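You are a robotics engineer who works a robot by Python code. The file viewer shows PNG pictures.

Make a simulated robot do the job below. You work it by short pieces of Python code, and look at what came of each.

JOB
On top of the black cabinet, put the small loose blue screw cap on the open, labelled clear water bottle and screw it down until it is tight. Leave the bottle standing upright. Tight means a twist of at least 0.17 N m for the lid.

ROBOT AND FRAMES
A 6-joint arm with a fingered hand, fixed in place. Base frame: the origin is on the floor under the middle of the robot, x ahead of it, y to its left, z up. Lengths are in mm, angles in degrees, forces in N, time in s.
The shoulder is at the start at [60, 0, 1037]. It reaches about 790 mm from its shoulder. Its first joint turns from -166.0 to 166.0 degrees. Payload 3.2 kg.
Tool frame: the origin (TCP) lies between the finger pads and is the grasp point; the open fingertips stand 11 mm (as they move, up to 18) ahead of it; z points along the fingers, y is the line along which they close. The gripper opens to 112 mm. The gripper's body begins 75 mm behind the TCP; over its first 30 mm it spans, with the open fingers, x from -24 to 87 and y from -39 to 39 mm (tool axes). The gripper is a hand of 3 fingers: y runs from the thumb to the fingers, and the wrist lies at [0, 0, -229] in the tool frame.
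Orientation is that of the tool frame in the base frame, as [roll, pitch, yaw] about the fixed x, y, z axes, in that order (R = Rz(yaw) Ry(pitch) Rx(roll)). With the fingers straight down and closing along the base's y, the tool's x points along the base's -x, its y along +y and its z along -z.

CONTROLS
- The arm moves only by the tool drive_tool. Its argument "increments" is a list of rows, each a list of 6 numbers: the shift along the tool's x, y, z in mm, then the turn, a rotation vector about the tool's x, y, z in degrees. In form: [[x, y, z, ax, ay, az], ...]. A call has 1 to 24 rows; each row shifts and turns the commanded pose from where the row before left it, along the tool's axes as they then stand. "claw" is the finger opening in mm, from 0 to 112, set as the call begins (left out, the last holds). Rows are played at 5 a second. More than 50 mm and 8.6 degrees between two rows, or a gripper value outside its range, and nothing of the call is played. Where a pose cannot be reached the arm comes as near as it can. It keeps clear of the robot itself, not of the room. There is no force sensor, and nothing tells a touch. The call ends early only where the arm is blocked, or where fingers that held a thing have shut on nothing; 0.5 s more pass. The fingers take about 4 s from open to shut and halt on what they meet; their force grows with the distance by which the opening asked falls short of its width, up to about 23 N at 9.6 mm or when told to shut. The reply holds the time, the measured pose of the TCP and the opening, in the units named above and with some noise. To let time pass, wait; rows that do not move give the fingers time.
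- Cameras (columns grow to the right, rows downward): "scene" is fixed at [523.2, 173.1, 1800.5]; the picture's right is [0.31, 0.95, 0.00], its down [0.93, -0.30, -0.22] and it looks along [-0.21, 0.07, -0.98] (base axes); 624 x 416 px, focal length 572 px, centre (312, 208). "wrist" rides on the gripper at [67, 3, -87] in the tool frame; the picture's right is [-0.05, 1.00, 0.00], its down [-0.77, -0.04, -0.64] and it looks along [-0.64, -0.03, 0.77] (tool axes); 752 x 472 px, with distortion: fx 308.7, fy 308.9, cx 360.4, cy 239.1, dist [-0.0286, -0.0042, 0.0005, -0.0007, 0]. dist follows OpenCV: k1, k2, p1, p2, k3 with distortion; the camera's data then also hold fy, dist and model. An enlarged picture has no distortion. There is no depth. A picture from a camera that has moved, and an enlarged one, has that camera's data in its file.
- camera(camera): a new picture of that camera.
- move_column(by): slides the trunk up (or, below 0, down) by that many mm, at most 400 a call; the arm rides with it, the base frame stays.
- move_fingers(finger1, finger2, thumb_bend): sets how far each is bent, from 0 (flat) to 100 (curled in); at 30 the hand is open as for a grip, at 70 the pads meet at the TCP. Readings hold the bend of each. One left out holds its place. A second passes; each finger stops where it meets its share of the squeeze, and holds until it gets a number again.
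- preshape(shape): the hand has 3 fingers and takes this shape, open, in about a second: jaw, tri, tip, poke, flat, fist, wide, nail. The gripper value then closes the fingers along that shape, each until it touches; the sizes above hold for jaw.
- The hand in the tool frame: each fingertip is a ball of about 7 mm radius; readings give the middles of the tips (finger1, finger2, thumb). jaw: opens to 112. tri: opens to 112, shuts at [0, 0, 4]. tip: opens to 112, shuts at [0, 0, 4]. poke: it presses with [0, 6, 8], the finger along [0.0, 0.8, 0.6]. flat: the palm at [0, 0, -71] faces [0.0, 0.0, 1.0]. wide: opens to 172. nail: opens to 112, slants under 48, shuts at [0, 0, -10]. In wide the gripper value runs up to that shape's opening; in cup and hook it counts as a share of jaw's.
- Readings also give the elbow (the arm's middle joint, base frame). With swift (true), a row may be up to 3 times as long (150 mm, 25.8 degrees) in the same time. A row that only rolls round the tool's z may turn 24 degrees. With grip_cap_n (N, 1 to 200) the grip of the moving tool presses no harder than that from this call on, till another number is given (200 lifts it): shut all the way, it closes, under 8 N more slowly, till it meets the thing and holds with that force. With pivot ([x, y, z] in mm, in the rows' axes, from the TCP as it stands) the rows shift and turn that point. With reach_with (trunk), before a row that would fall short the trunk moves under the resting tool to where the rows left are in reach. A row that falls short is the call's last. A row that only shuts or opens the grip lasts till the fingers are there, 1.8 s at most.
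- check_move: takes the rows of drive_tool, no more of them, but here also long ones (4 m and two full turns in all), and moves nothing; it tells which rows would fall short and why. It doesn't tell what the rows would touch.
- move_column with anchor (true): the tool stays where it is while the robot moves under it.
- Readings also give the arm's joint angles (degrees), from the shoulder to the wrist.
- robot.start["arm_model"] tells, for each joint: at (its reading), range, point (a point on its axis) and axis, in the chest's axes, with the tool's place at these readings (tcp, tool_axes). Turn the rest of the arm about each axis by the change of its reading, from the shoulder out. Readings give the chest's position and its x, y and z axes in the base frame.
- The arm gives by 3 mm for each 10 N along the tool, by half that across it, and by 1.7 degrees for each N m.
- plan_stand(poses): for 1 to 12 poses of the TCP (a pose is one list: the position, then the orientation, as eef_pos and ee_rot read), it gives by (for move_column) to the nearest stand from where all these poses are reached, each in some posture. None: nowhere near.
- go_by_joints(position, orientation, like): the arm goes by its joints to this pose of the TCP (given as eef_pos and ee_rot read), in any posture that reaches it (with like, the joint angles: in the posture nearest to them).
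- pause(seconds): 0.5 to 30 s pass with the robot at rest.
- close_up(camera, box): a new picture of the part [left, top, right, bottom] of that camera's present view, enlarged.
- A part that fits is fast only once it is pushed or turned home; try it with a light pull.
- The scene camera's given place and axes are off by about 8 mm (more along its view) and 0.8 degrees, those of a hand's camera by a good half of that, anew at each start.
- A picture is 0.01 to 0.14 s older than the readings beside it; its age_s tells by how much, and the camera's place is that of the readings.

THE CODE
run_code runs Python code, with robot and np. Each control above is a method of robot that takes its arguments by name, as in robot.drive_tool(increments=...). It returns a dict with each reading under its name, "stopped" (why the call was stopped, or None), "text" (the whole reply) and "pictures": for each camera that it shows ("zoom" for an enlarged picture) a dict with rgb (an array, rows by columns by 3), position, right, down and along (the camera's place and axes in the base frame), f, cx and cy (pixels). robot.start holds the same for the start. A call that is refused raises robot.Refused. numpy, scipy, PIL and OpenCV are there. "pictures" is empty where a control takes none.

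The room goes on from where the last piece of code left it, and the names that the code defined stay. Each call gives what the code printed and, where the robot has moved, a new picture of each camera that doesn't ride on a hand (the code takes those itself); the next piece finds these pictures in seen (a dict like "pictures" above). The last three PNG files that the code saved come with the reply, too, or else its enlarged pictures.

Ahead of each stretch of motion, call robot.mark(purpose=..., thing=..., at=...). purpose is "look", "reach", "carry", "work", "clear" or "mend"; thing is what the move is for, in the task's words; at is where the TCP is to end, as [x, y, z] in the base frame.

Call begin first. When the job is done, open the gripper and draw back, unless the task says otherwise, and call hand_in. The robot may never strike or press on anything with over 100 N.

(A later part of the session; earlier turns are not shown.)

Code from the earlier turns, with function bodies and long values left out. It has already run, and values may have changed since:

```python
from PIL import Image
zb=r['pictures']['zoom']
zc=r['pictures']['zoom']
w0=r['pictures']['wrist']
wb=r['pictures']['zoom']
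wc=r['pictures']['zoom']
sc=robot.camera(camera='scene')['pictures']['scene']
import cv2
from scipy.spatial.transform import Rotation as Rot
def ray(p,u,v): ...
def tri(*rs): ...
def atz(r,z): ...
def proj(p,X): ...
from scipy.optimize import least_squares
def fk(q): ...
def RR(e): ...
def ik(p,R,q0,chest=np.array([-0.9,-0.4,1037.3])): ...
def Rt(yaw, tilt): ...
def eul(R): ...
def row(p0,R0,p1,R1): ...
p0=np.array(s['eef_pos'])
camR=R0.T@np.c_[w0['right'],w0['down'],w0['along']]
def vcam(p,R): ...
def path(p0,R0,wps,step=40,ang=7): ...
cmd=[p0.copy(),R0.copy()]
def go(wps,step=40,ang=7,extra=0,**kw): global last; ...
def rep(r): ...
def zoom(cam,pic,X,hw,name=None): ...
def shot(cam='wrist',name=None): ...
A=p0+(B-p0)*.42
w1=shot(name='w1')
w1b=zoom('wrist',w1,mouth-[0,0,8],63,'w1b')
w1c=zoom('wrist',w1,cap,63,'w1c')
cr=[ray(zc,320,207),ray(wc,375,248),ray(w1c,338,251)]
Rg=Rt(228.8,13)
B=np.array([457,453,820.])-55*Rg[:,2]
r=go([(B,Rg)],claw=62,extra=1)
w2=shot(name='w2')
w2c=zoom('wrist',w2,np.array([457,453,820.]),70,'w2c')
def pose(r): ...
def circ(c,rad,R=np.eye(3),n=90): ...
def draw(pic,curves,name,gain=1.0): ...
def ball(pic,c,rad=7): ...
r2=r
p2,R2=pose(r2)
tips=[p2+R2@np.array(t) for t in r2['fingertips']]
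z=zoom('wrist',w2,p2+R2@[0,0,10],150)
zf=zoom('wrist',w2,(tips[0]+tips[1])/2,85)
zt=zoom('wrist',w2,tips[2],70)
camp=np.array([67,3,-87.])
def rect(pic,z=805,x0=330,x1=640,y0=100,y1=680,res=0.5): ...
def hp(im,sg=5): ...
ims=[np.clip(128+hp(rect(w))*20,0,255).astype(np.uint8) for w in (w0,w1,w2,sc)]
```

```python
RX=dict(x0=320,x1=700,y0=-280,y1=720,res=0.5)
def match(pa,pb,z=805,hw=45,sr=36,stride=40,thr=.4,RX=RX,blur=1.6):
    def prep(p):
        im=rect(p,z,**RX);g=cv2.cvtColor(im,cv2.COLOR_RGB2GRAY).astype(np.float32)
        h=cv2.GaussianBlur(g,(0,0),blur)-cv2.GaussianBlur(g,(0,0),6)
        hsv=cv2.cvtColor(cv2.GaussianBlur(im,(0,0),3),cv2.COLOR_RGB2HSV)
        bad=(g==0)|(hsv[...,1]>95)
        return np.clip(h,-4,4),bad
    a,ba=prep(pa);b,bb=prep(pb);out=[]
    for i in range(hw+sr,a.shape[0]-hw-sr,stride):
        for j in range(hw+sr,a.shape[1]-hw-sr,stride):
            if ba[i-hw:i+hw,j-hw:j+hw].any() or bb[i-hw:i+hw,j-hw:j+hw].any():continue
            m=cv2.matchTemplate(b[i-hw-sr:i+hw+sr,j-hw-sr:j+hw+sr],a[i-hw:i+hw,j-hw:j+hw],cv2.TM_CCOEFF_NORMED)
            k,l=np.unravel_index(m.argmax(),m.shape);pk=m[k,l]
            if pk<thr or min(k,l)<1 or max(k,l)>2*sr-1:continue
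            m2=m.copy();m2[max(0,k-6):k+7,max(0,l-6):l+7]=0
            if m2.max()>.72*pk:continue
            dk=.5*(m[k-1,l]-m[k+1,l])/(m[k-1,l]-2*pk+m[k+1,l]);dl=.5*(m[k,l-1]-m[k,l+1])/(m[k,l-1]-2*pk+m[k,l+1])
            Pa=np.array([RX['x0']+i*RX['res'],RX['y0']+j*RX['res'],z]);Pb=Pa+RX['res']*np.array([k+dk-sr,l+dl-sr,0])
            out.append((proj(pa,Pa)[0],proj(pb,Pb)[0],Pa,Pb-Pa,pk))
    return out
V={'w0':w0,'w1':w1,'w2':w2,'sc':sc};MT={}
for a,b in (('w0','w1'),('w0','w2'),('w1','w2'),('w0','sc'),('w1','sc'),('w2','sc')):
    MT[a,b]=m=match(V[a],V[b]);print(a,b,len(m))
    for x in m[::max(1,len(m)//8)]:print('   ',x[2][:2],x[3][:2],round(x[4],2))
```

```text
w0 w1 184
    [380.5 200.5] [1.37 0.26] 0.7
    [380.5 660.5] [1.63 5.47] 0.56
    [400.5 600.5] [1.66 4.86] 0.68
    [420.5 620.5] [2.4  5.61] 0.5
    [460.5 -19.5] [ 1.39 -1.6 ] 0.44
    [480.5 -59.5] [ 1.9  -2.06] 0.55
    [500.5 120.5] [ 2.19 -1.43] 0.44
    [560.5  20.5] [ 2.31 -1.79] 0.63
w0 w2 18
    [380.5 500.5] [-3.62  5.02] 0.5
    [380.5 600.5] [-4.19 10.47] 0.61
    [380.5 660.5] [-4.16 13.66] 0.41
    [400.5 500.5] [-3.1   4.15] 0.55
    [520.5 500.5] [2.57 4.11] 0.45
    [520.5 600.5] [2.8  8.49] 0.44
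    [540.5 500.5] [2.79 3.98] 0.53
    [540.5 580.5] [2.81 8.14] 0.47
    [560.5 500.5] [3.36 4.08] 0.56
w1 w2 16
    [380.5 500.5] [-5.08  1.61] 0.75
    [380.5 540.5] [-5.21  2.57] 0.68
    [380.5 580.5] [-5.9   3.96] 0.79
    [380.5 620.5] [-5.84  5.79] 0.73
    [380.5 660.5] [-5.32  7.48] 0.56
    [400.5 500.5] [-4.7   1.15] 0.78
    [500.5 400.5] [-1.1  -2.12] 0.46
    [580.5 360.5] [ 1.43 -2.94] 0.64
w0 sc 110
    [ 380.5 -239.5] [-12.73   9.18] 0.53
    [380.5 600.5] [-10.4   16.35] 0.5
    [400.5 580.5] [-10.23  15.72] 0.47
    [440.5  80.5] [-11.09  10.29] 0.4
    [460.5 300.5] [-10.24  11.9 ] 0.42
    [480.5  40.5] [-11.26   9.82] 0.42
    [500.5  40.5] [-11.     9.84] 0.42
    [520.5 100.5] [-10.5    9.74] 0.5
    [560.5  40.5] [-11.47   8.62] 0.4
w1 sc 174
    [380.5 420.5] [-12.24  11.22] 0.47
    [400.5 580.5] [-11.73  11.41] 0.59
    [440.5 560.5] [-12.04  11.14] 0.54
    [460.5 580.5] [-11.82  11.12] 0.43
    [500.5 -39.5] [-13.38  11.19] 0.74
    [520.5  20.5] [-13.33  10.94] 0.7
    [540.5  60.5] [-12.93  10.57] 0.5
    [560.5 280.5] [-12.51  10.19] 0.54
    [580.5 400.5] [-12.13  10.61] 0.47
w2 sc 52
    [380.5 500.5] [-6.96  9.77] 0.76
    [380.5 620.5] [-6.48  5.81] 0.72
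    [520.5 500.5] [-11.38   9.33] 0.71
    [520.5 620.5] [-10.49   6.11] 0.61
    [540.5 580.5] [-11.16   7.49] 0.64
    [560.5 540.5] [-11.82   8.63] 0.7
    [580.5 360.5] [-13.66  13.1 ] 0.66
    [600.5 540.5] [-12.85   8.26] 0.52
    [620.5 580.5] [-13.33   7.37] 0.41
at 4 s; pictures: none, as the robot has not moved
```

```python
def corr(pic,d,dv=None):
    c=dict(pic);M=np.c_[pic['right'],pic['down'],pic['along']]
    pos=pic['position']+M@d[:3];M=M@Rot.from_rotvec(np.radians(d[3:6])).as_matrix()
    if dv is not None: pos=pos+dv[:3];M=Rot.from_rotvec(np.radians(dv[3:6])).as_matrix()@M
    c['position']=pos;c['right'],c['down'],c['along']=M.T;return c
def nrm(p,uv):
    uv=np.array(uv,float).reshape(-1,2)
    if 'dist' in p:
        K=np.array([[p['f'],0,p['cx']],[0,p['fy'],p['cy']],[0,0,1]]);xy=cv2.undistortPoints(uv[:,None],K,np.array(p['dist']))[:,0]
    else: xy=(uv-[p['cx'],p['cy']])/p['f']
    return np.c_[xy,np.ones(len(xy))]
def MM(c): return np.c_[c['right'],c['down'],c['along']]
def hit(c,n,z):
    d=n@MM(c).T;return c['position']+d*((z-c['position'][2])/d[:,2:3])
def pn(c,X):
    d=(np.atleast_2d(X)-c['position'])@MM(c);return d[:,:2]/d[:,2:]
def bluecont(pic,n=60,thr=None):
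    im=cv2.GaussianBlur(pic['rgb'],(0,0),1).astype(float);b=(im[...,2]-im[...,0])/(im[...,2]+im[...,0]+10)
    m=((b>(thr or .3))&(im[...,2]>1.3*im[...,1])).astype(np.uint8);m=cv2.morphologyEx(m,cv2.MORPH_OPEN,np.ones((5,5)))
    c=max(cv2.findContours(m,cv2.RETR_EXTERNAL,cv2.CHAIN_APPROX_NONE)[0],key=cv2.contourArea)[:,0]
    return c[np.linspace(0,len(c)-1,n).astype(int)].astype(float)
from scipy.spatial import ConvexHull
def capmodel(c,rad,h,R=np.eye(3),e=1.3):
    up=R[:,2];c=np.array(c)
    return np.vstack([circ(c,rad,R,48),circ(c+up*(h-e),rad-.1,R,48),circ(c+up*(h-.3*e),rad-.1-.3*e,R,48),circ(c+up*h,rad-.1-e,R,48)])
def sil(c,X,n):
    H=ConvexHull(pn(c,X)).equations;return (n@H.T).max(1)
CS=[('w0',nrm(wc,bluecont(wc))),('w1',nrm(w1c,bluecont(w1c))),('w2',nrm(w2c,bluecont(w2c))),('sc',nrm(zc,bluecont(zc)))]
MN={k:(nrm(V[k[0]],[x[0] for x in m]),nrm(V[k[1]],[x[1] for x in m])) for k,m in MT.items()}
MO=[('sc',nrm(zb,[311,147])),('w0',nrm(wb,[440,370])),('w1',nrm(w1b,[343,296]))]
toolcam=dict(position=camp,right=camR[:,0],down=camR[:,1],along=camR[:,2])
TP=[([10,37.5,4.3],nrm(zf,[345,148])),([-10,37.5,4.3],nrm(zf,[315,325])),([0,-38.5,3.5],nrm(zt,[398,222]))]
def cams(x):
    C={k:corr(V[k],x[0:6],x[12+6*i:18+6*i]) for i,k in enumerate(('w0','w1','w2'))};C['sc']=corr(sc,x[6:12]);return C
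def res(x,usetip=1):
    C=cams(x);zt_,cx,cy,rad,h=x[30:35];o=[x[0:3]/[2.5,2.5,4],x[3:6]/.35,x[6:9]/[5,5,8],x[9:12]/.6,x[12:30]/np.tile([.7,.7,.7,.1,.1,.1],3)]
    for (a,b),(na,nb) in MN.items(): o.append((hit(C[a],na,zt_)-hit(C[b],nb,zt_))[:,:2].ravel()/.6)
    X=capmodel([cx,cy,zt_],rad,h)
    for k,n in CS:o.append(sil(C[k],X,n)*np.linalg.norm(X[0]-C[k]['position'])/.5)
    for k,n in MO:o.append((hit(C[k],n,x[37])[0,:2]-x[35:37])/.5)
    tc=corr(toolcam,x[:6])
    for X,n in TP:o.append((pn(tc,np.array(X))-n[:,:2])[0]*110/1.0*usetip)
    return np.concatenate(o)
x0=np.r_[np.zeros(30),805,459,457,15.2,13,494,182,1025]
for ut in (0,1):
    S=least_squares(res,x0,loss='soft_l1',args=(ut,));x=S.x;sd=np.sqrt(np.diag(np.linalg.inv(S.jac.T@S.jac)))
    print('rms',S.fun.std());print('wrist',x[:6],sd[:6]);print('scene',x[6:12]);print(x[12:30].reshape(3,6));print('tab,cap',x[30:35],sd[30:35],'mouth',x[35:],sd[35:],S.fun[-12:])
C=cams(x);dW=x[:6].copy();dS=x[6:12].copy()
draw(corr(w2c,dW,x[24:30]),[capmodel([x[31],x[32],x[30]],x[33],x[34])],'a',1.6)
zz=corr(z,dW);Rr=MM(z)@camR.T;pp=z['position']-Rr@camp
draw(zz,[ball(zz,pp+Rr@np.array(t[0])) for t in TP],'b',1.6);
```

```text
rms 0.5126355091050451
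wrist [ 0.71  0.23 -7.1  -0.06 -0.04 -0.22] [1.7  2.27 2.85 0.08 0.18 0.16]
scene [ 0.58 -2.34  9.02 -0.55 -0.71 -0.26]
[[ 0.23  0.09  0.06  0.07  0.01 -0.05]
 [-0.26  0.03 -0.38  0.01 -0.02  0.02]
 [ 0.07 -0.14  0.35 -0.08 -0.07  0.02]]
tab,cap [818.21 451.85 450.43  15.82  12.19] [3.37 1.73 2.32 0.07 0.2 ] mouth [ 492.77  178.48 1030.04] [1.91 2.45 3.2 ] [ 0.31 -0.37 -0.45  0.51  0.12 -0.11  0.    0.    0.    0.    0.    0.  ]
rms 0.513774640762422
wrist [ 1.5   1.99 -7.66 -0.06  0.06 -0.3 ] [0.62 0.7  1.64 0.07 0.13 0.13]
scene [ 1.84 -2.7   7.89 -0.55 -0.72 -0.39]
[[ 0.08  0.13  0.03  0.05  0.02 -0.04]
 [-0.16 -0.07 -0.44  0.02 -0.01  0.02]
 [ 0.12 -0.12  0.43 -0.07 -0.07  0.02]]
tab,cap [820.14 451.6  451.55  15.81  12.18] [1.75 1.16 1.27 0.07 0.2 ] mouth [ 493.08  179.85 1031.82] [1.4  1.13 1.56] [ 0.3  -0.41 -0.44  0.5   0.11 -0.07  0.21 -0.27 -0.09  0.38  0.2   0.27]
at 4 s; pictures: a.png, b.png
```

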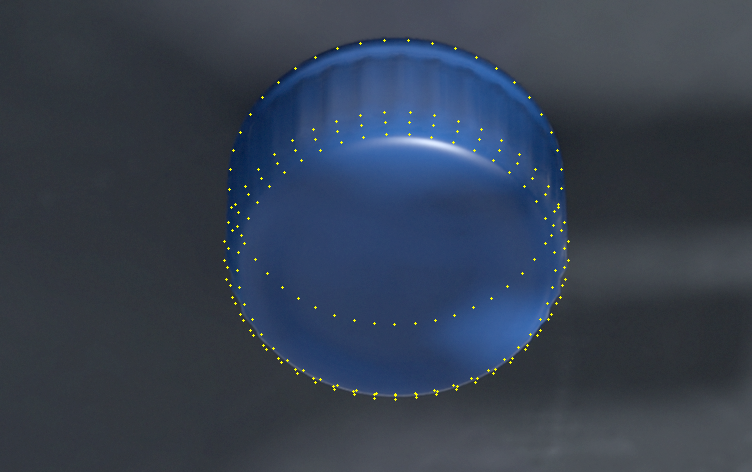

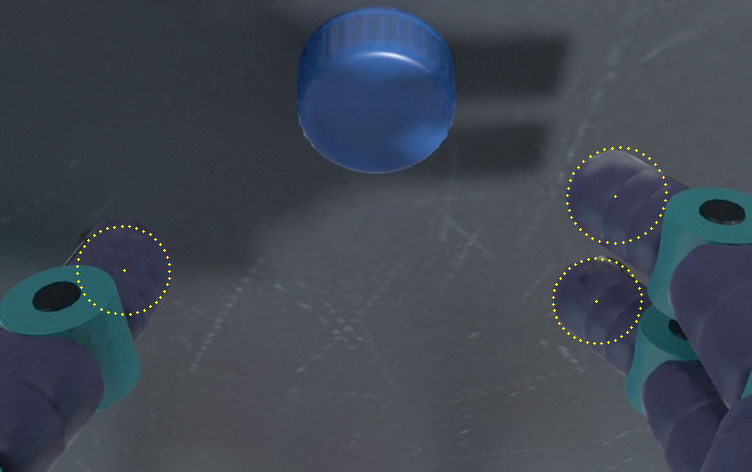

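```python
XB=x.copy()
def toolof(pic): 
    Rr=MM(pic)@camR.T;Rr=Rot.from_matrix(Rr).as_matrix();return pic['position']-Rr@camp,Rr
Rg=Rt(229,11)
cur=toolof(w2)[0]+XB[24:27]
tgt=np.array([XB[31],XB[32],XB[30]+9.3+1.5])-Rg@[0,.95,4.2]
off=cur-cmd[0];print(cur,tgt,off)
G=tgt-off*[.8,.8,.6]
print(ik(G,Rg,np.array(r['joint angles'])))
robot.mark(purpose='reach',thing='blue screw cap',at=[float(v) for v in tgt])
r=go([(G-12*Rg[:,2],Rg,16),(G,Rg,5)],claw=46,extra=1)
w3=shot(name='w3');w3c=zoom('wrist',w3,tgt,125,'w3c');print(toolof(w3)[0])
c3=corr(w3c,dW);draw(c3,[capmodel([XB[31],XB[32],XB[30]],XB[33],XB[34])],'a',1.6);
```

```text
[449.39 446.64 877.5 ] [451.79 450.33 835.07] [0.54 2.95 3.91]
(array([ -48.82,   71.89,   -0.  ,   34.19,  -20.66,   74.12, -110.89]), np.float64(2.2737367544323206e-13))
t: 5.7
eef_pos: [453.9, 448.8, 834.7]
ee_rot: [180.0, 11.0, -131.1]
width: 46.7
shape: jaw
bend: [53.0, 53.0, 54.0]
fingertips: [[9.9, 29.8, 3.4], [-9.4, 30.2, 4.3], [0.1, -30.9, 3.9]]
joint angles: [-48.7, 72.4, 0.0, 32.6, -21.0, 75.6, -111.5]
elbow: [253.3, 218.3, 1095.2]
joints allow a turn about the tool's z of: [280.0, -60.0]
trunk travel left (down, up): [-520.0, 70.0]
chest position: [-0.9, -0.3, 1037.3]
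chest axes: [[1.0, 0.0, 0.0001], [0.0, 1.0, -0.0002], [-0.0001, 0.0002, 1.0]]
stopped None cmd [451.36 447.97 832.72] [-180.   11. -131.] err [2.54 0.83 1.98] [ 0.   0.  -0.1]
[454.38 449.57 835.04]
at 6 s; pictures: scene, w3.png, w3c.png, a.png
```

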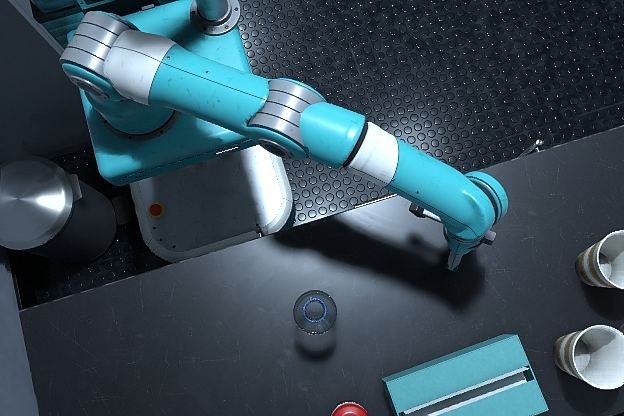

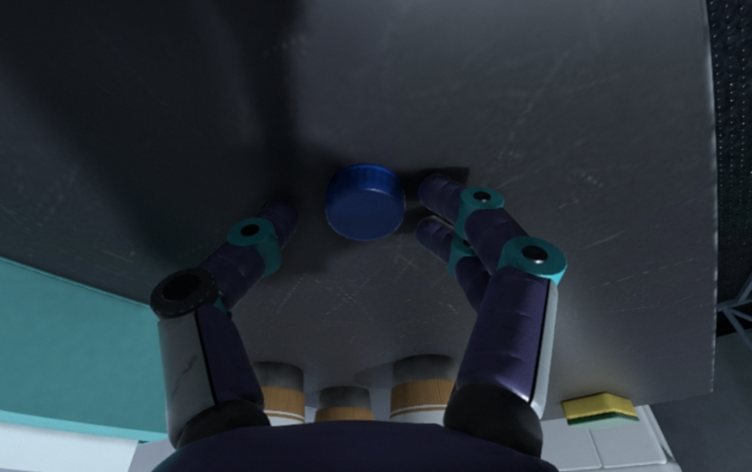

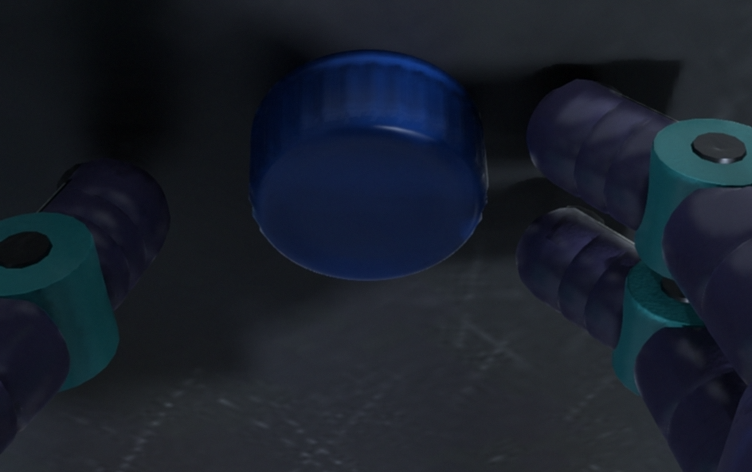

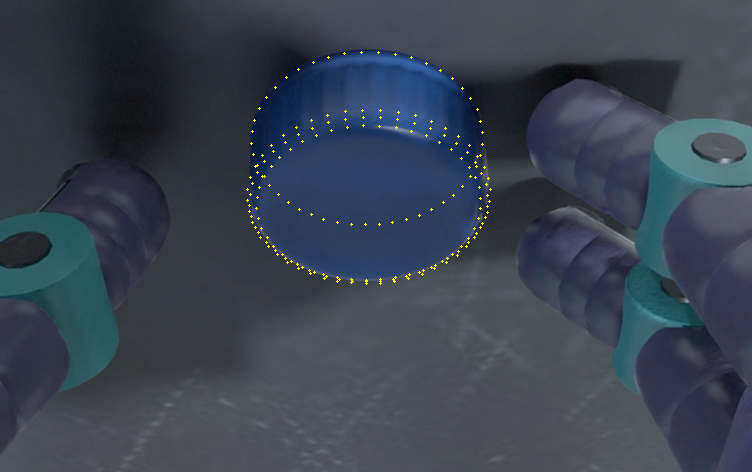

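```python
G2=cmd[0]+[-2.5,0.7,-1.9]
r=go([(G2,Rg)],claw=0,grip_cap_n=12,extra=6)
w4=shot(name='w4');w4c=zoom('wrist',w4,tgt,110);print(toolof(w4)[0])
c4=corr(w4c,dW);draw(c4,[capmodel([XB[31],XB[32],XB[30]],XB[33],XB[34])],'a',1.6);draw(c4,[],'b',1.8);
```

```text
t: 7.3
eef_pos: [448.5, 449.3, 833.8]
ee_rot: [179.6, 10.9, -131.2]
width: 28.3
shape: jaw
bend: [57.0, 59.0, 61.0]
fingertips: [[10.1, 24.6, 6.0], [-9.5, 22.7, 3.8], [0.2, -20.7, 3.8]]
joint angles: [-48.9, 71.5, 0.0, 34.6, -20.2, 74.3, -110.9]
elbow: [250.8, 216.9, 1100.2]
joints allow a turn about the tool's z of: [280.0, -60.0]
trunk travel left (down, up): [-520.0, 70.0]
chest position: [-1.4, -0.6, 1037.3]
chest axes: [[1.0, 0.0002, 0.0007], [-0.0002, 1.0, 0.0001], [-0.0007, -0.0001, 1.0]]
stopped None cmd [448.86 448.67 830.82] [-180.   11. -131.] err [-0.36  0.63  2.98] [ 0.18  0.36 -0.12]
[449.83 449.98 835.72]
at 7 s; pictures: scene, w4.png, a.png, b.png
```

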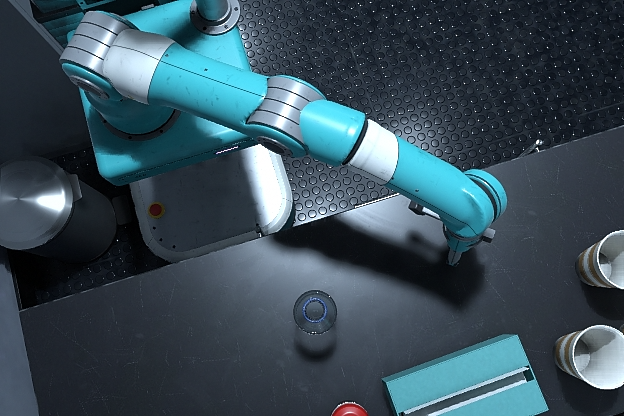

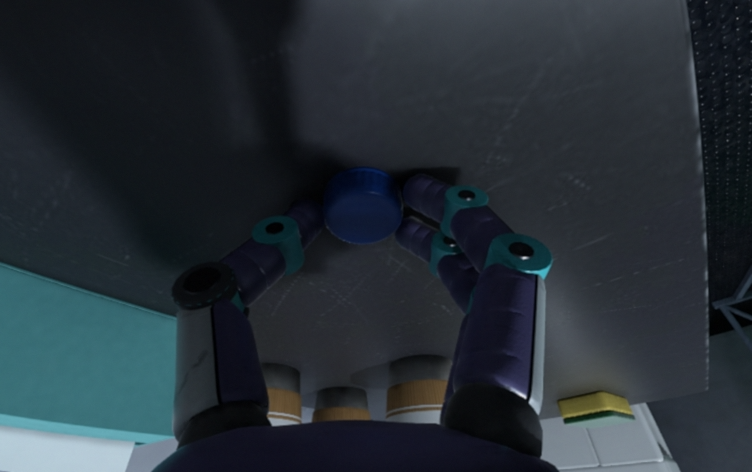

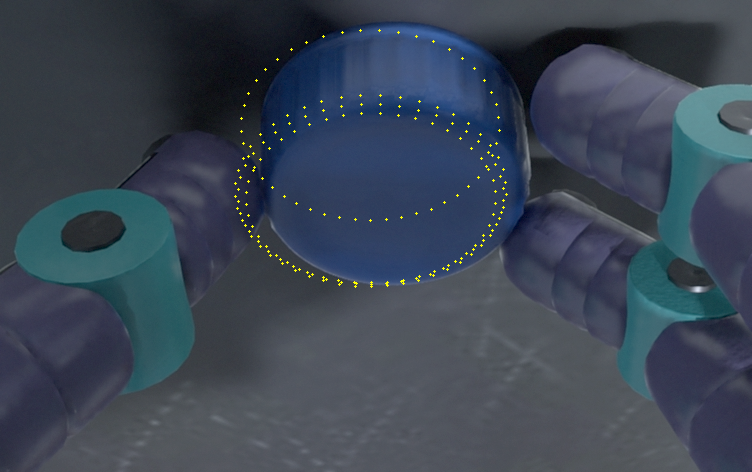

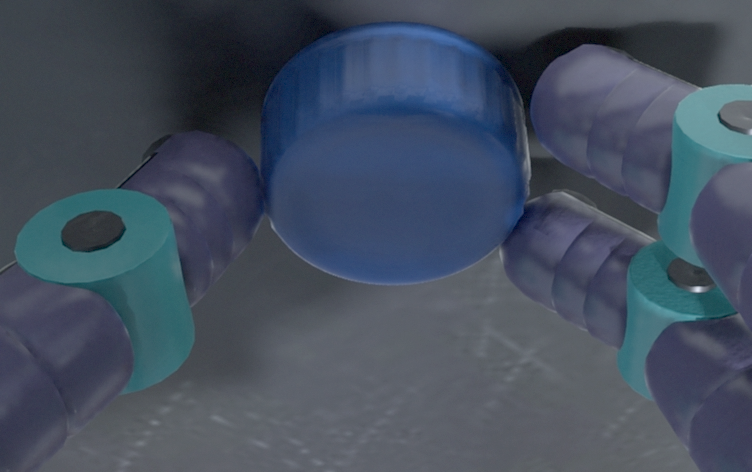

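```python
robot.mark(purpose='carry',thing='blue screw cap',at=[493,180,1040])
r=go([(G2+[0,0,6],Rg,2),(G2+[-2,-4,25],Rg,10)])
w5=shot(name='w5');w5c=zoom('wrist',w5,toolof(w5)[0]+4*Rg[:,2],100);print(toolof(w5)[0])
draw(w5c,[],'b',1.8);
```

```text
t: 8.8
eef_pos: [447.9, 444.5, 856.1]
ee_rot: [179.9, 10.8, -131.1]
width: 25.9
shape: jaw
bend: [60.0, 60.0, 62.0]
fingertips: [[9.9, 20.8, 4.1], [-10.4, 19.9, 4.0], [0.4, -18.3, 2.8]]
joint angles: [-48.9, 67.1, 0.0, 38.9, -20.6, 74.3, -110.8]
elbow: [248.1, 215.5, 1122.2]
joints allow a turn about the tool's z of: [280.0, -60.0]
trunk travel left (down, up): [-520.0, 70.0]
chest position: [-0.9, -0.4, 1037.3]
chest axes: [[1.0, -0.0001, 0.0001], [0.0001, 1.0, -0.0001], [-0.0001, 0.0001, 1.0]]
stopped None cmd [446.86 444.67 855.82] [-180.   11. -131.] err [ 1.04 -0.17  0.28] [-0.09  0.21 -0.08]
[448.31 444.89 858.16]
at 9 s; pictures: scene, w5.png, b.png
```

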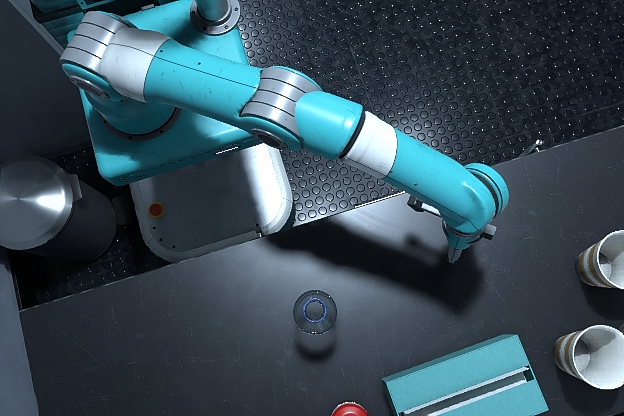

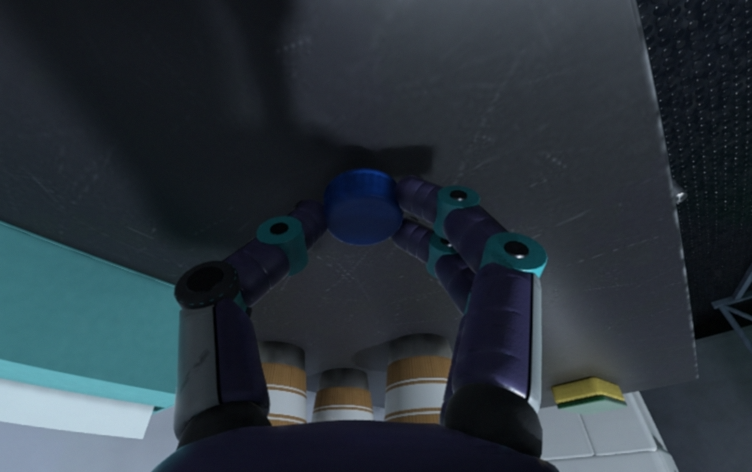

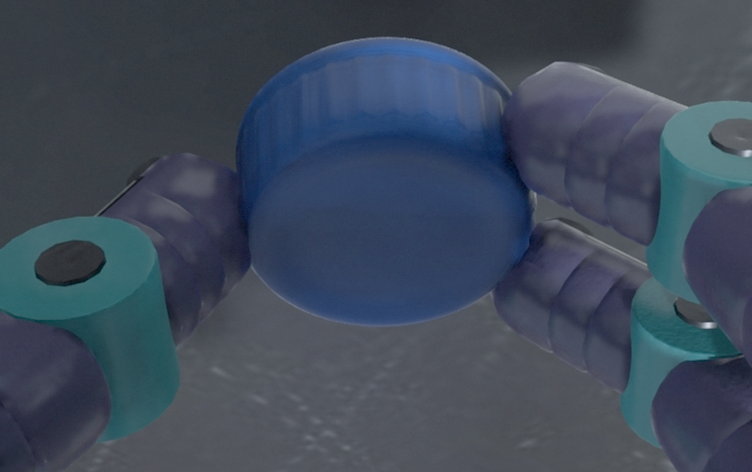

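```python
from scipy.ndimage import map_coordinates
def cap2(c,R,sh):
    r0,r1,h,e=sh;up=R[:,2];c=np.array(c)
    prof=[(r0-.3,0),(r0,.4),(r0,1.2)]+[(r1-e+e*np.cos(a),h-e+e*np.sin(a)) for a in np.linspace(0,np.pi/2,6)]
    return np.vstack([circ(c+up*z_,r_,R,73) for r_,z_ in prof])
def edges(pic,X,w=9,n=110):
    uv=proj(pic,X);H=uv[ConvexHull(uv).vertices];H=np.vstack([H,H[:1]]);L=np.r_[0,np.cumsum(np.linalg.norm(np.diff(H,axis=0),axis=1))]
    t=np.linspace(0,L[-1],n,endpoint=False);P=np.c_[np.interp(t,L,H[:,0]),np.interp(t,L,H[:,1])]
    T=np.roll(P,-1,0)-np.roll(P,1,0);N=np.c_[T[:,1],-T[:,0]];N/=np.linalg.norm(N,axis=1)[:,None]
    im=cv2.GaussianBlur(pic['rgb'].astype(np.float32),(0,0),1.0);b=(im[...,2]-im[...,0])/(im[...,2]+im[...,0]+30)
    ss=np.arange(-w,w+.1,.25);out=[]
    for p,nn in zip(P,N):
        tt=np.array([-nn[1],nn[0]]);v=0
        for k in (-2,-1,0,1,2):
            Q=p+k*tt+np.outer(ss,nn);v=v+map_coordinates(b,[Q[:,1],Q[:,0]],order=1)
        g=-np.gradient(v);out.append(p+ss[g.argmax()]*nn)
    return np.array(out)
sh=[15.7,15.3,12.2,1.6];Xc=cap2([XB[31],XB[32],XB[30]],np.eye(3),sh)
vs=[corr(w2c,dW,XB[24:30]),corr(w3c,dW)];E=[edges(v,Xc) for v in vs]
def f(y):
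    o=[y[4:]/1.]
    for i,(v,e) in enumerate(zip(vs,E)): o.append(sil(v,cap2(np.array([XB[31],XB[32],XB[30]])+y[4+3*i:7+3*i],np.eye(3),y[:4]),nrm(v,e))*v['f'])
    return np.concatenate(o)
S=least_squares(f,np.r_[sh,np.zeros(6)],loss='soft_l1');print(S.x,S.fun.std());sh=S.x[:4]
def intool(pic):
    c=dict(pic);c.update(corr(toolcam,dW));return c
def dots(im,e):
    for u,v in e: cv2.circle(im,(int(round(u)),int(round(v))),1,(255,0,0),-1)
    return im
def outline(pic,X,im):
    uv=proj(pic,X);H=uv[ConvexHull(uv).vertices];cv2.polylines(im,[(H*16).astype(np.int32)],True,(255,255,0),1,cv2.LINE_AA,4);return im
def Rc(y): return Rot.from_rotvec(np.radians([y[3],y[4],0])).as_matrix()@np.diag([1,-1,-1.])
def fitcap(pic,y0,keep=lambda e:np.ones(len(e),bool),name='a'):
    v=intool(pic);y=np.array(y0,float)
    for w in (16,8,5):
        e=edges(v,cap2(y[:3],Rc(y),sh),w);e=e[keep(e)]
        S=least_squares(lambda y:sil(v,cap2(y[:3],Rc(y),sh),nrm(v,e))*v['f'],y,loss='cauchy');y=S.x
    print('cap bottom in tool',y,'sd',np.sqrt(np.diag(np.linalg.inv(S.jac.T@S.jac))),'rms',S.fun.std())
    im=draw(v,[circ(y[:3]+Rc(y)[:,2]*(sh[2]-.3*sh[3]),sh[1]-.3*sh[3],Rc(y),40)],None,1.8)
    Image.fromarray(dots(outline(v,cap2(y[:3],Rc(y),sh),im),e)).save(name+'.png');return y
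y3=fitcap(w3c,[3,3,14,0,11],name='a')
y4=fitcap(w4c,[1,3,14,0,11],name='b')
y5=fitcap(w5c,[1,3,14,0,11],lambda e:~((e[:,0]>495)&(e[:,1]>90)&(e[:,1]<195)),name='c')
```

```text
[15.93 15.55 13.49  3.74 -0.33 -0.3   0.27  0.16  0.06 -0.84] 1.4651068859944356
cap bottom in tool [ 2.97  3.37 15.55 -0.62 10.15] sd [0.13 0.04 0.16 0.42 0.38] rms 0.9664073400178518
cap bottom in tool [ 1.7   2.36 14.91 -0.25  8.51] sd [0.18 0.05 0.22 0.5  0.48] rms 1.6902826477661257
cap bottom in tool [ 1.67  2.33 13.79  0.66 10.42] sd [0.16 0.04 0.19 0.43 0.39] rms 1.4950788721193617
at 9 s; pictures: a.png, b.png, c.png
```

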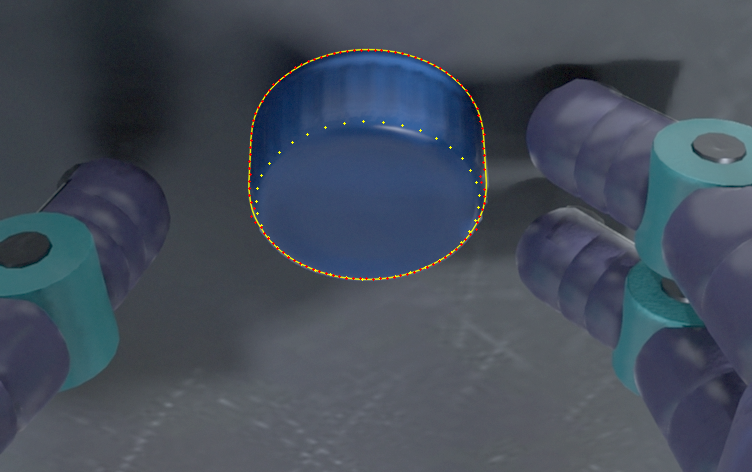

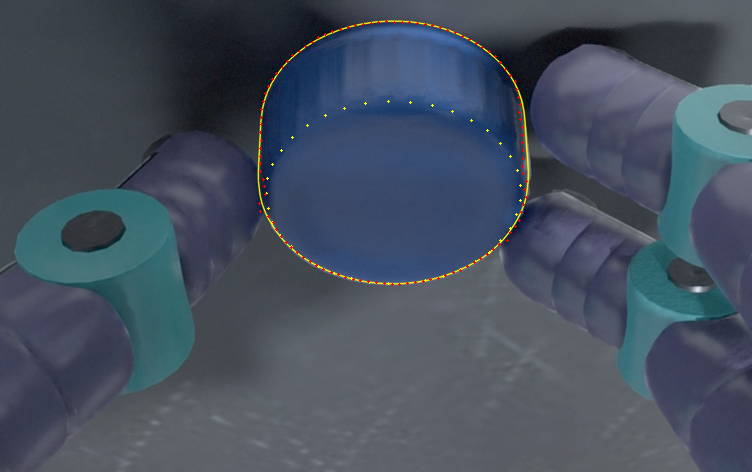

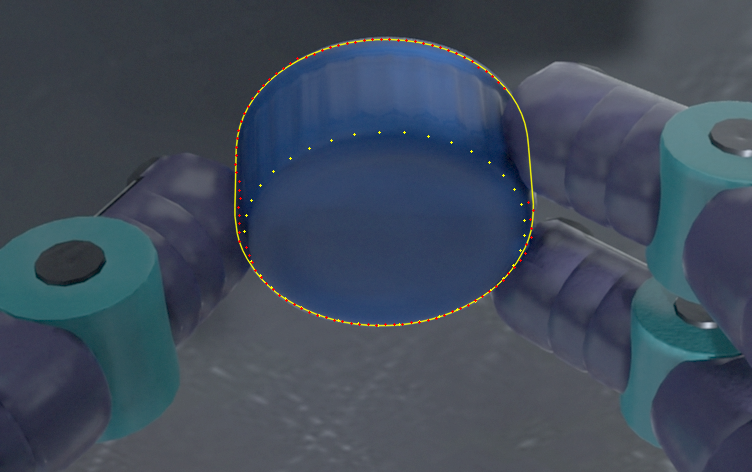

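```python
capT=np.array([1.8,2.4,14.0]);ycap=np.r_[capT,1.0,11.2]
def Rlev(yaw,y=None):
    y=ycap if y is None else y
    return RR([180,0,yaw])@Rot.from_rotvec(np.radians([y[3],y[4],0])).as_matrix().T
def capat(P,yaw):
    R=Rlev(yaw);return np.array(P,float)-R@ycap[:3],R
M0=XB[35:38].copy()
for dz in (0,60):
    q=np.array([-22.78,37.85,0.,57.65,-31.64,101.86,-150.]);print('column',dz)
    for yaw in range(270,-121,-30):
        q,e=ik(*capat(M0-[0,0,6],yaw),q,np.array([-0.9,-0.4,1037.3+dz]));print(yaw,q,round(e,1))
```

```text
column 0
270 [ -17.05   34.97   -0.     61.56  -18.59   97.54 -194.16] 0.0
240 [ -18.29   29.7    -0.     70.57  -16.31   85.71 -158.7 ] 0.0
210 [ -20.91   26.75    0.     75.42  -19.47   79.12 -122.45] 0.0
180 [-24.1   26.68   0.    75.54 -26.51  79.41 -87.27] 0.0
150 [-26.77  29.5    0.    70.91 -34.41  86.47 -56.22] 0.0
120 [-28.09  34.67   0.    62.08 -41.41  98.5  -30.6 ] 0.0
90 [-27.85  41.46   0.    49.91 -47.85 113.75  -9.77] 0.0
60 [-26.32  49.31   0.    34.98 -55.38 131.7    6.91] 0.0
30 [-23.96  59.63  -0.    13.94 -74.15 161.21  11.34] 0.5
0 [ -21.31   59.66    0.     13.9  -105.66  199.71    3.46] 0.7
-30 [ -18.92   49.73    0.     34.15 -124.16  228.72    8.18] 0.0
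-60 [ -17.33   41.83   -0.     49.22 -132.28  247.1    24.48] 0.0
-90 [ -17.03   34.98    0.     61.54 -139.15  262.43   45.28] 0.0
-120 [ -18.27   29.71    0.     70.55 -146.52  274.26   71.09] 0.0
column 60
270 [ -17.05   36.28   -0.     72.37  -11.81   82.19 -190.5 ] 0.0
240 [ -18.29   31.71   -0.     80.39  -10.28   71.12 -155.5 ] 0.0
210 [ -20.91   29.09    0.     84.86  -14.23   64.66 -118.31] 0.0
180 [-24.1   29.02   0.    84.97 -22.09  64.97 -81.4 ] 0.0
150 [-26.76  31.53   0.    80.7  -30.    71.89 -48.82] 0.0
120 [-28.09  36.03  -0.    72.83 -35.8   83.14 -21.89] 0.0
90 [-27.85  41.6   -0.    62.73 -39.64  96.15   0.93] 0.0
60 [-26.32  47.08  -0.    52.42 -41.82 108.5   22.15] 0.0
30 [-23.96  50.85  -0.    45.14 -41.29 116.79  44.87] 0.0
0 [-21.32  50.95   0.    44.94 -35.88 116.59  72.29] 0.0
-30 [-18.93  47.32   0.    51.97 -26.75 107.91 103.72] 0.0
-60 [-17.35  41.87  -0.    62.21 -17.87  95.28 136.28] 0.0
-90 [-17.05  36.28   0.    72.37 -11.81  82.19 169.5 ] 0.0
-120 [-18.29  31.71   0.    80.39 -10.28  71.12 204.5 ] 0.0
at 9 s; pictures: none, as the robot has not moved
```

```python
H=capat(M0+[0,0,22],240)
robot.mark(purpose='carry',thing='blue screw cap',at=[float(v) for v in capat(M0-[0,0,5],240)[0]])
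r=robot.move_column(by=60);cmd[0]=cmd[0]+[0,0,60];rep(r)
wps=[capat([456,395,985],231),capat([470,315,1045],235),capat([486,225,1064],238),(*H,23)]
rows,poses=path(cmd[0],cmd[1],wps);ck=robot.check_move(increments=rows)['text'];print(ck)
if ck.startswith('every'):
    r=go(wps,extra=1)
    w6=shot(name='w6');w6c=zoom('wrist',w6,M0+[0,0,12],100);print(toolof(w6)[0])
    draw(corr(w6c,dW),[circ(M0,13.5)],'a',1.6);draw(w6c,[],'b',1.6);
```

```text
t: 10.1
eef_pos: [447.9, 444.8, 916.6]
ee_rot: [179.9, 10.8, -131.1]
width: 25.9
shape: jaw
bend: [60.0, 60.0, 62.0]
fingertips: [[9.9, 20.8, 4.1], [-10.4, 19.9, 4.0], [0.4, -18.3, 2.8]]
joint angles: [-48.9, 67.4, 0.0, 38.4, -20.8, 74.6, -110.9]
elbow: [247.6, 214.3, 1178.2]
trunk travel left (down, up): [-580.0, 10.0]
chest position: [-0.0, -1.0, 1095.5]
chest axes: [[1.0, 0.0, 0.0], [0.0, 1.0, -0.0002], [0.0, 0.0002, 1.0]]
stopped None cmd [446.86 444.67 915.82] [-180.   11. -131.] err [1.04 0.13 0.78] [-0.09  0.21 -0.08]
every row is in reach
fingertips at the last pose, as now bent (base frame): [[473.0, 180.0, 1063.0], [483.0, 197.0, 1067.0], [511.0, 169.0, 1065.0]]
t: 13.0
eef_pos: [494.4, 176.7, 1069.4]
ee_rot: [179.0, 11.2, -119.9]
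width: 25.9
shape: jaw
bend: [60.0, 60.0, 62.0]
fingertips: [[9.9, 20.8, 4.1], [-10.4, 19.9, 4.0], [0.4, -18.3, 2.8]]
joint angles: [-18.2, 30.3, 0.0, 76.2, -13.1, 78.1, -157.2]
elbow: [228.6, 54.7, 1333.2]
joints allow a turn about the tool's z of: [330.0, -10.0]
trunk travel left (down, up): [-580.0, 10.0]
chest position: [-0.0, -1.0, 1095.6]
chest axes: [[1.0, 0.0, -0.0001], [0.0, 1.0, -0.0002], [0.0001, 0.0002, 1.0]]
stopped None cmd [ 494.9   177.7  1067.86] [ 178.99   11.2  -120.1 ] err [-0.5  -1.    1.54] [-0.01 -0.01  0.2 ]
[ 496.    178.45 1069.82]
at 13 s; pictures: scene, w6.png, a.png, b.png
```

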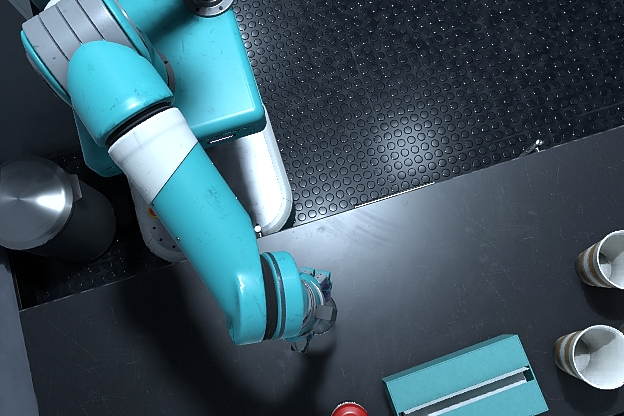

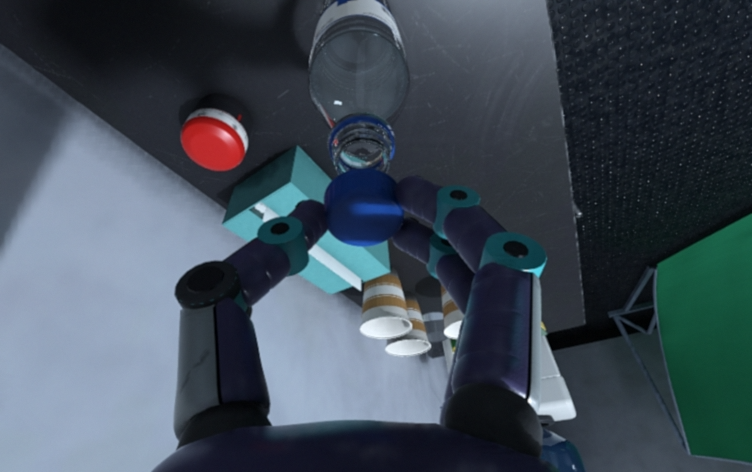

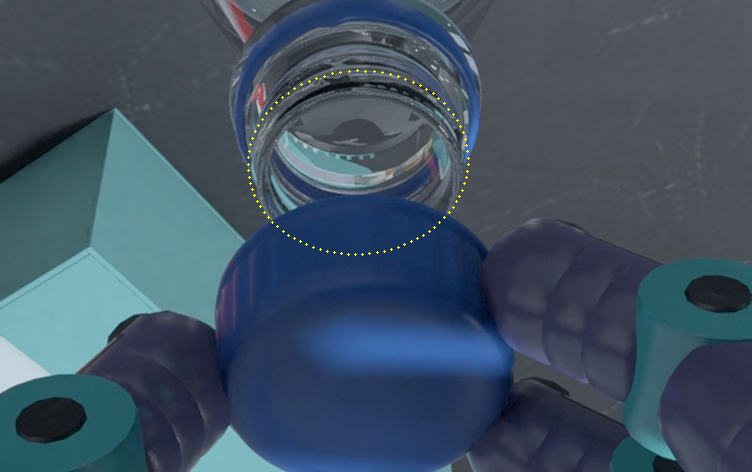

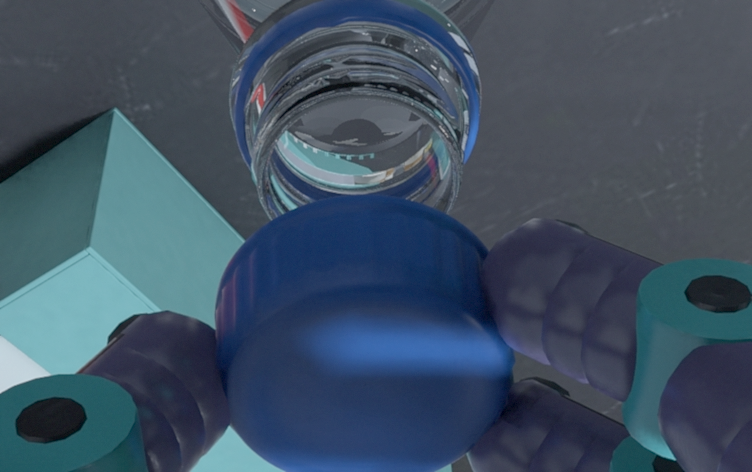

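```python
w6m=zoom('wrist',w6,M0+[0,0,-6],63)
w6b=zoom('wrist',w6,M0+[0,0,-80],125,'c')
def big(im,box,k=3): return Image.fromarray(im).crop(box).resize(((box[2]-box[0])*k,(box[3]-box[1])*k),Image.BICUBIC)
v=corr(w6m,dW);big(draw(v,[circ(M0,12.75,n=40)],None,1.5),(126,0,626,472),2).save('a.png')
v=corr(w1b,dW,XB[18:24]);big(draw(v,[circ(M0,12.75,n=40)],None,1.5),(220,100,520,370),3).save('b.png')
```

```text
at 13 s; pictures: c.png, a.png, b.png
```

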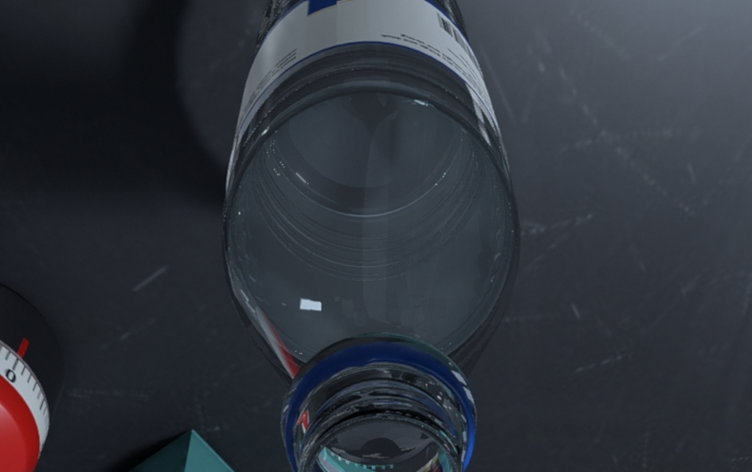

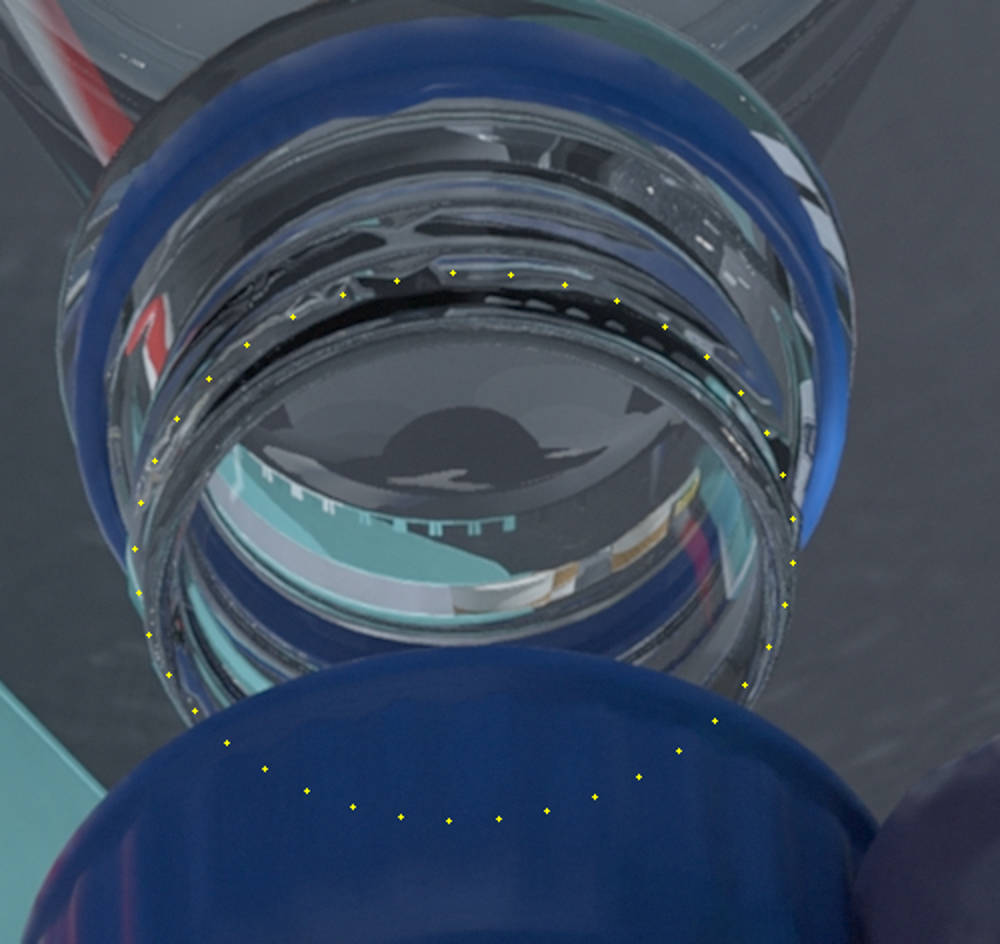

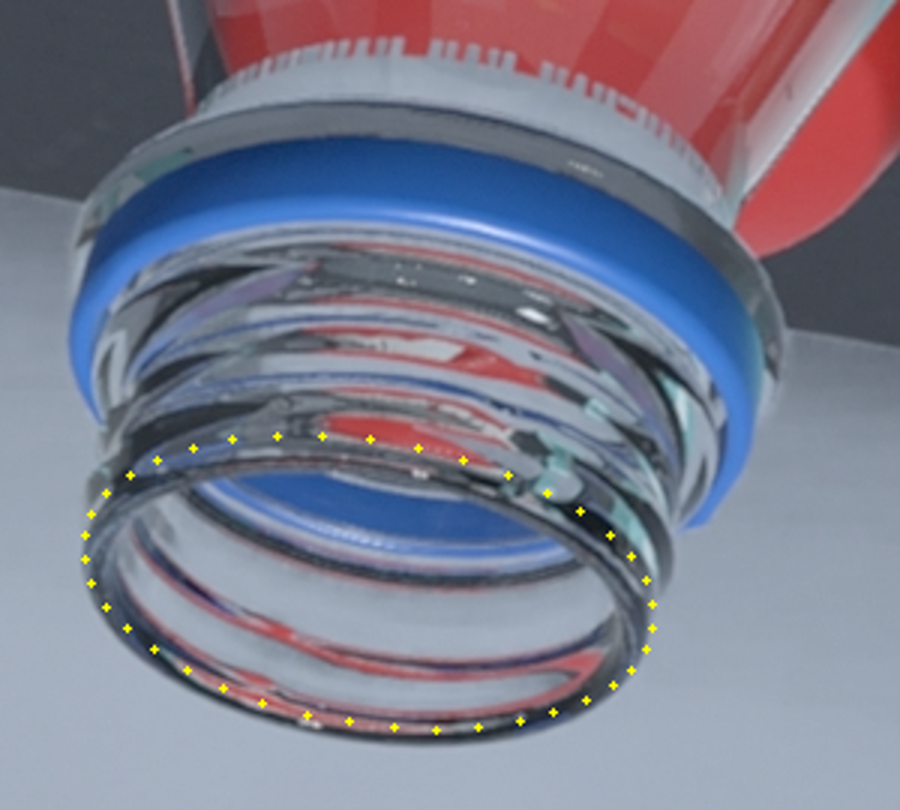

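```python
rim6=np.array([(140,560),(143,610),(160,675),(190,722),(797,560),(792,620),(775,675),(755,705),(470,305),(320,340),(620,340)])/2+[126,0]
rim1=np.array([(82,560),(100,612),(150,660),(230,706),(330,736),(430,744),(540,728),(610,695),(652,620),(300,452),(200,458),(450,472)])/3+[220,100]
v6=corr(w6m,dW);v1=corr(w1b,dW,XB[18:24]);vs_=corr(zb,dS)
def f(y):
    o=[]
    for v,e in ((corr(w6m,dW,np.r_[y[4:7],0,0,0]),rim6),(v1,rim1)): o.append((np.linalg.norm(hit(v,nrm(v,e),y[2])[:,:2]-y[:2],axis=1)-y[3])/.15)
    o.append((hit(vs_,nrm(vs_,[311,147]),y[2])[0,:2]-y[:2])/.7);o.append(y[4:7]/.8)
    return np.concatenate(o)
S=least_squares(f,np.r_[M0,12.75,0,0,0]);print(S.x,np.sqrt(np.diag(np.linalg.inv(S.jac.T@S.jac))),S.fun)
M6=S.x[:3]-S.x[4:7];rrim=S.x[3]
w6k=zoom('wrist',w6,toolof(w6)[0]+4*cmd[1][:,2],100)
y6=fitcap(w6k,y5,lambda e:~((e[:,0]>495)&(e[:,1]>90)&(e[:,1]<195)),name='c')
pp,Rr=toolof(w6);print('mouth',M6,'cap bottom',pp+Rr@capT,pp+Rr@y6[:3],'axis',Rr@Rc(y6)[:,2])
big(draw(v6,[circ(M6,rrim,n=40),circ(M6-[0,0,12],15.5,n=40),circ(M6-[0,0,15],16,n=40)],None,1.5),(126,0,626,472),2).save('a.png')
big(draw(v1,[circ(S.x[:3],rrim,n=40),circ(S.x[:3]-[0,0,12],15.5,n=40),circ(S.x[:3]-[0,0,15],16,n=40)],None,1.5),(220,100,520,370),3).save('b.png')
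```

```text
[ 493.14  179.93 1032.58   12.68   -0.12   -0.56   -0.36] [0.55 0.07 0.32 0.05 0.47 0.36 0.44] [ 0.67 -0.09 -0.   -0.73  0.04  0.02  0.59 -0.08  0.68  0.05 -1.27 -0.24 -0.72 -1.29  0.5   1.76  0.76 -1.01 -1.26  0.88 -0.6   1.56 -0.19  0.18 -0.4  -0.15
 -0.7  -0.46]
cap bottom in tool [ 0.92  2.5  14.16  2.12  5.98] sd [0.17 0.05 0.2  0.52 0.51] rms 1.5012474215921112
mouth [ 493.26  180.49 1032.95] cap bottom [ 494.1   180.53 1055.78] [ 494.46  181.35 1055.79] axis [-0.06 -0.07  1.  ]
at 13 s; pictures: c.png, a.png, b.png
```

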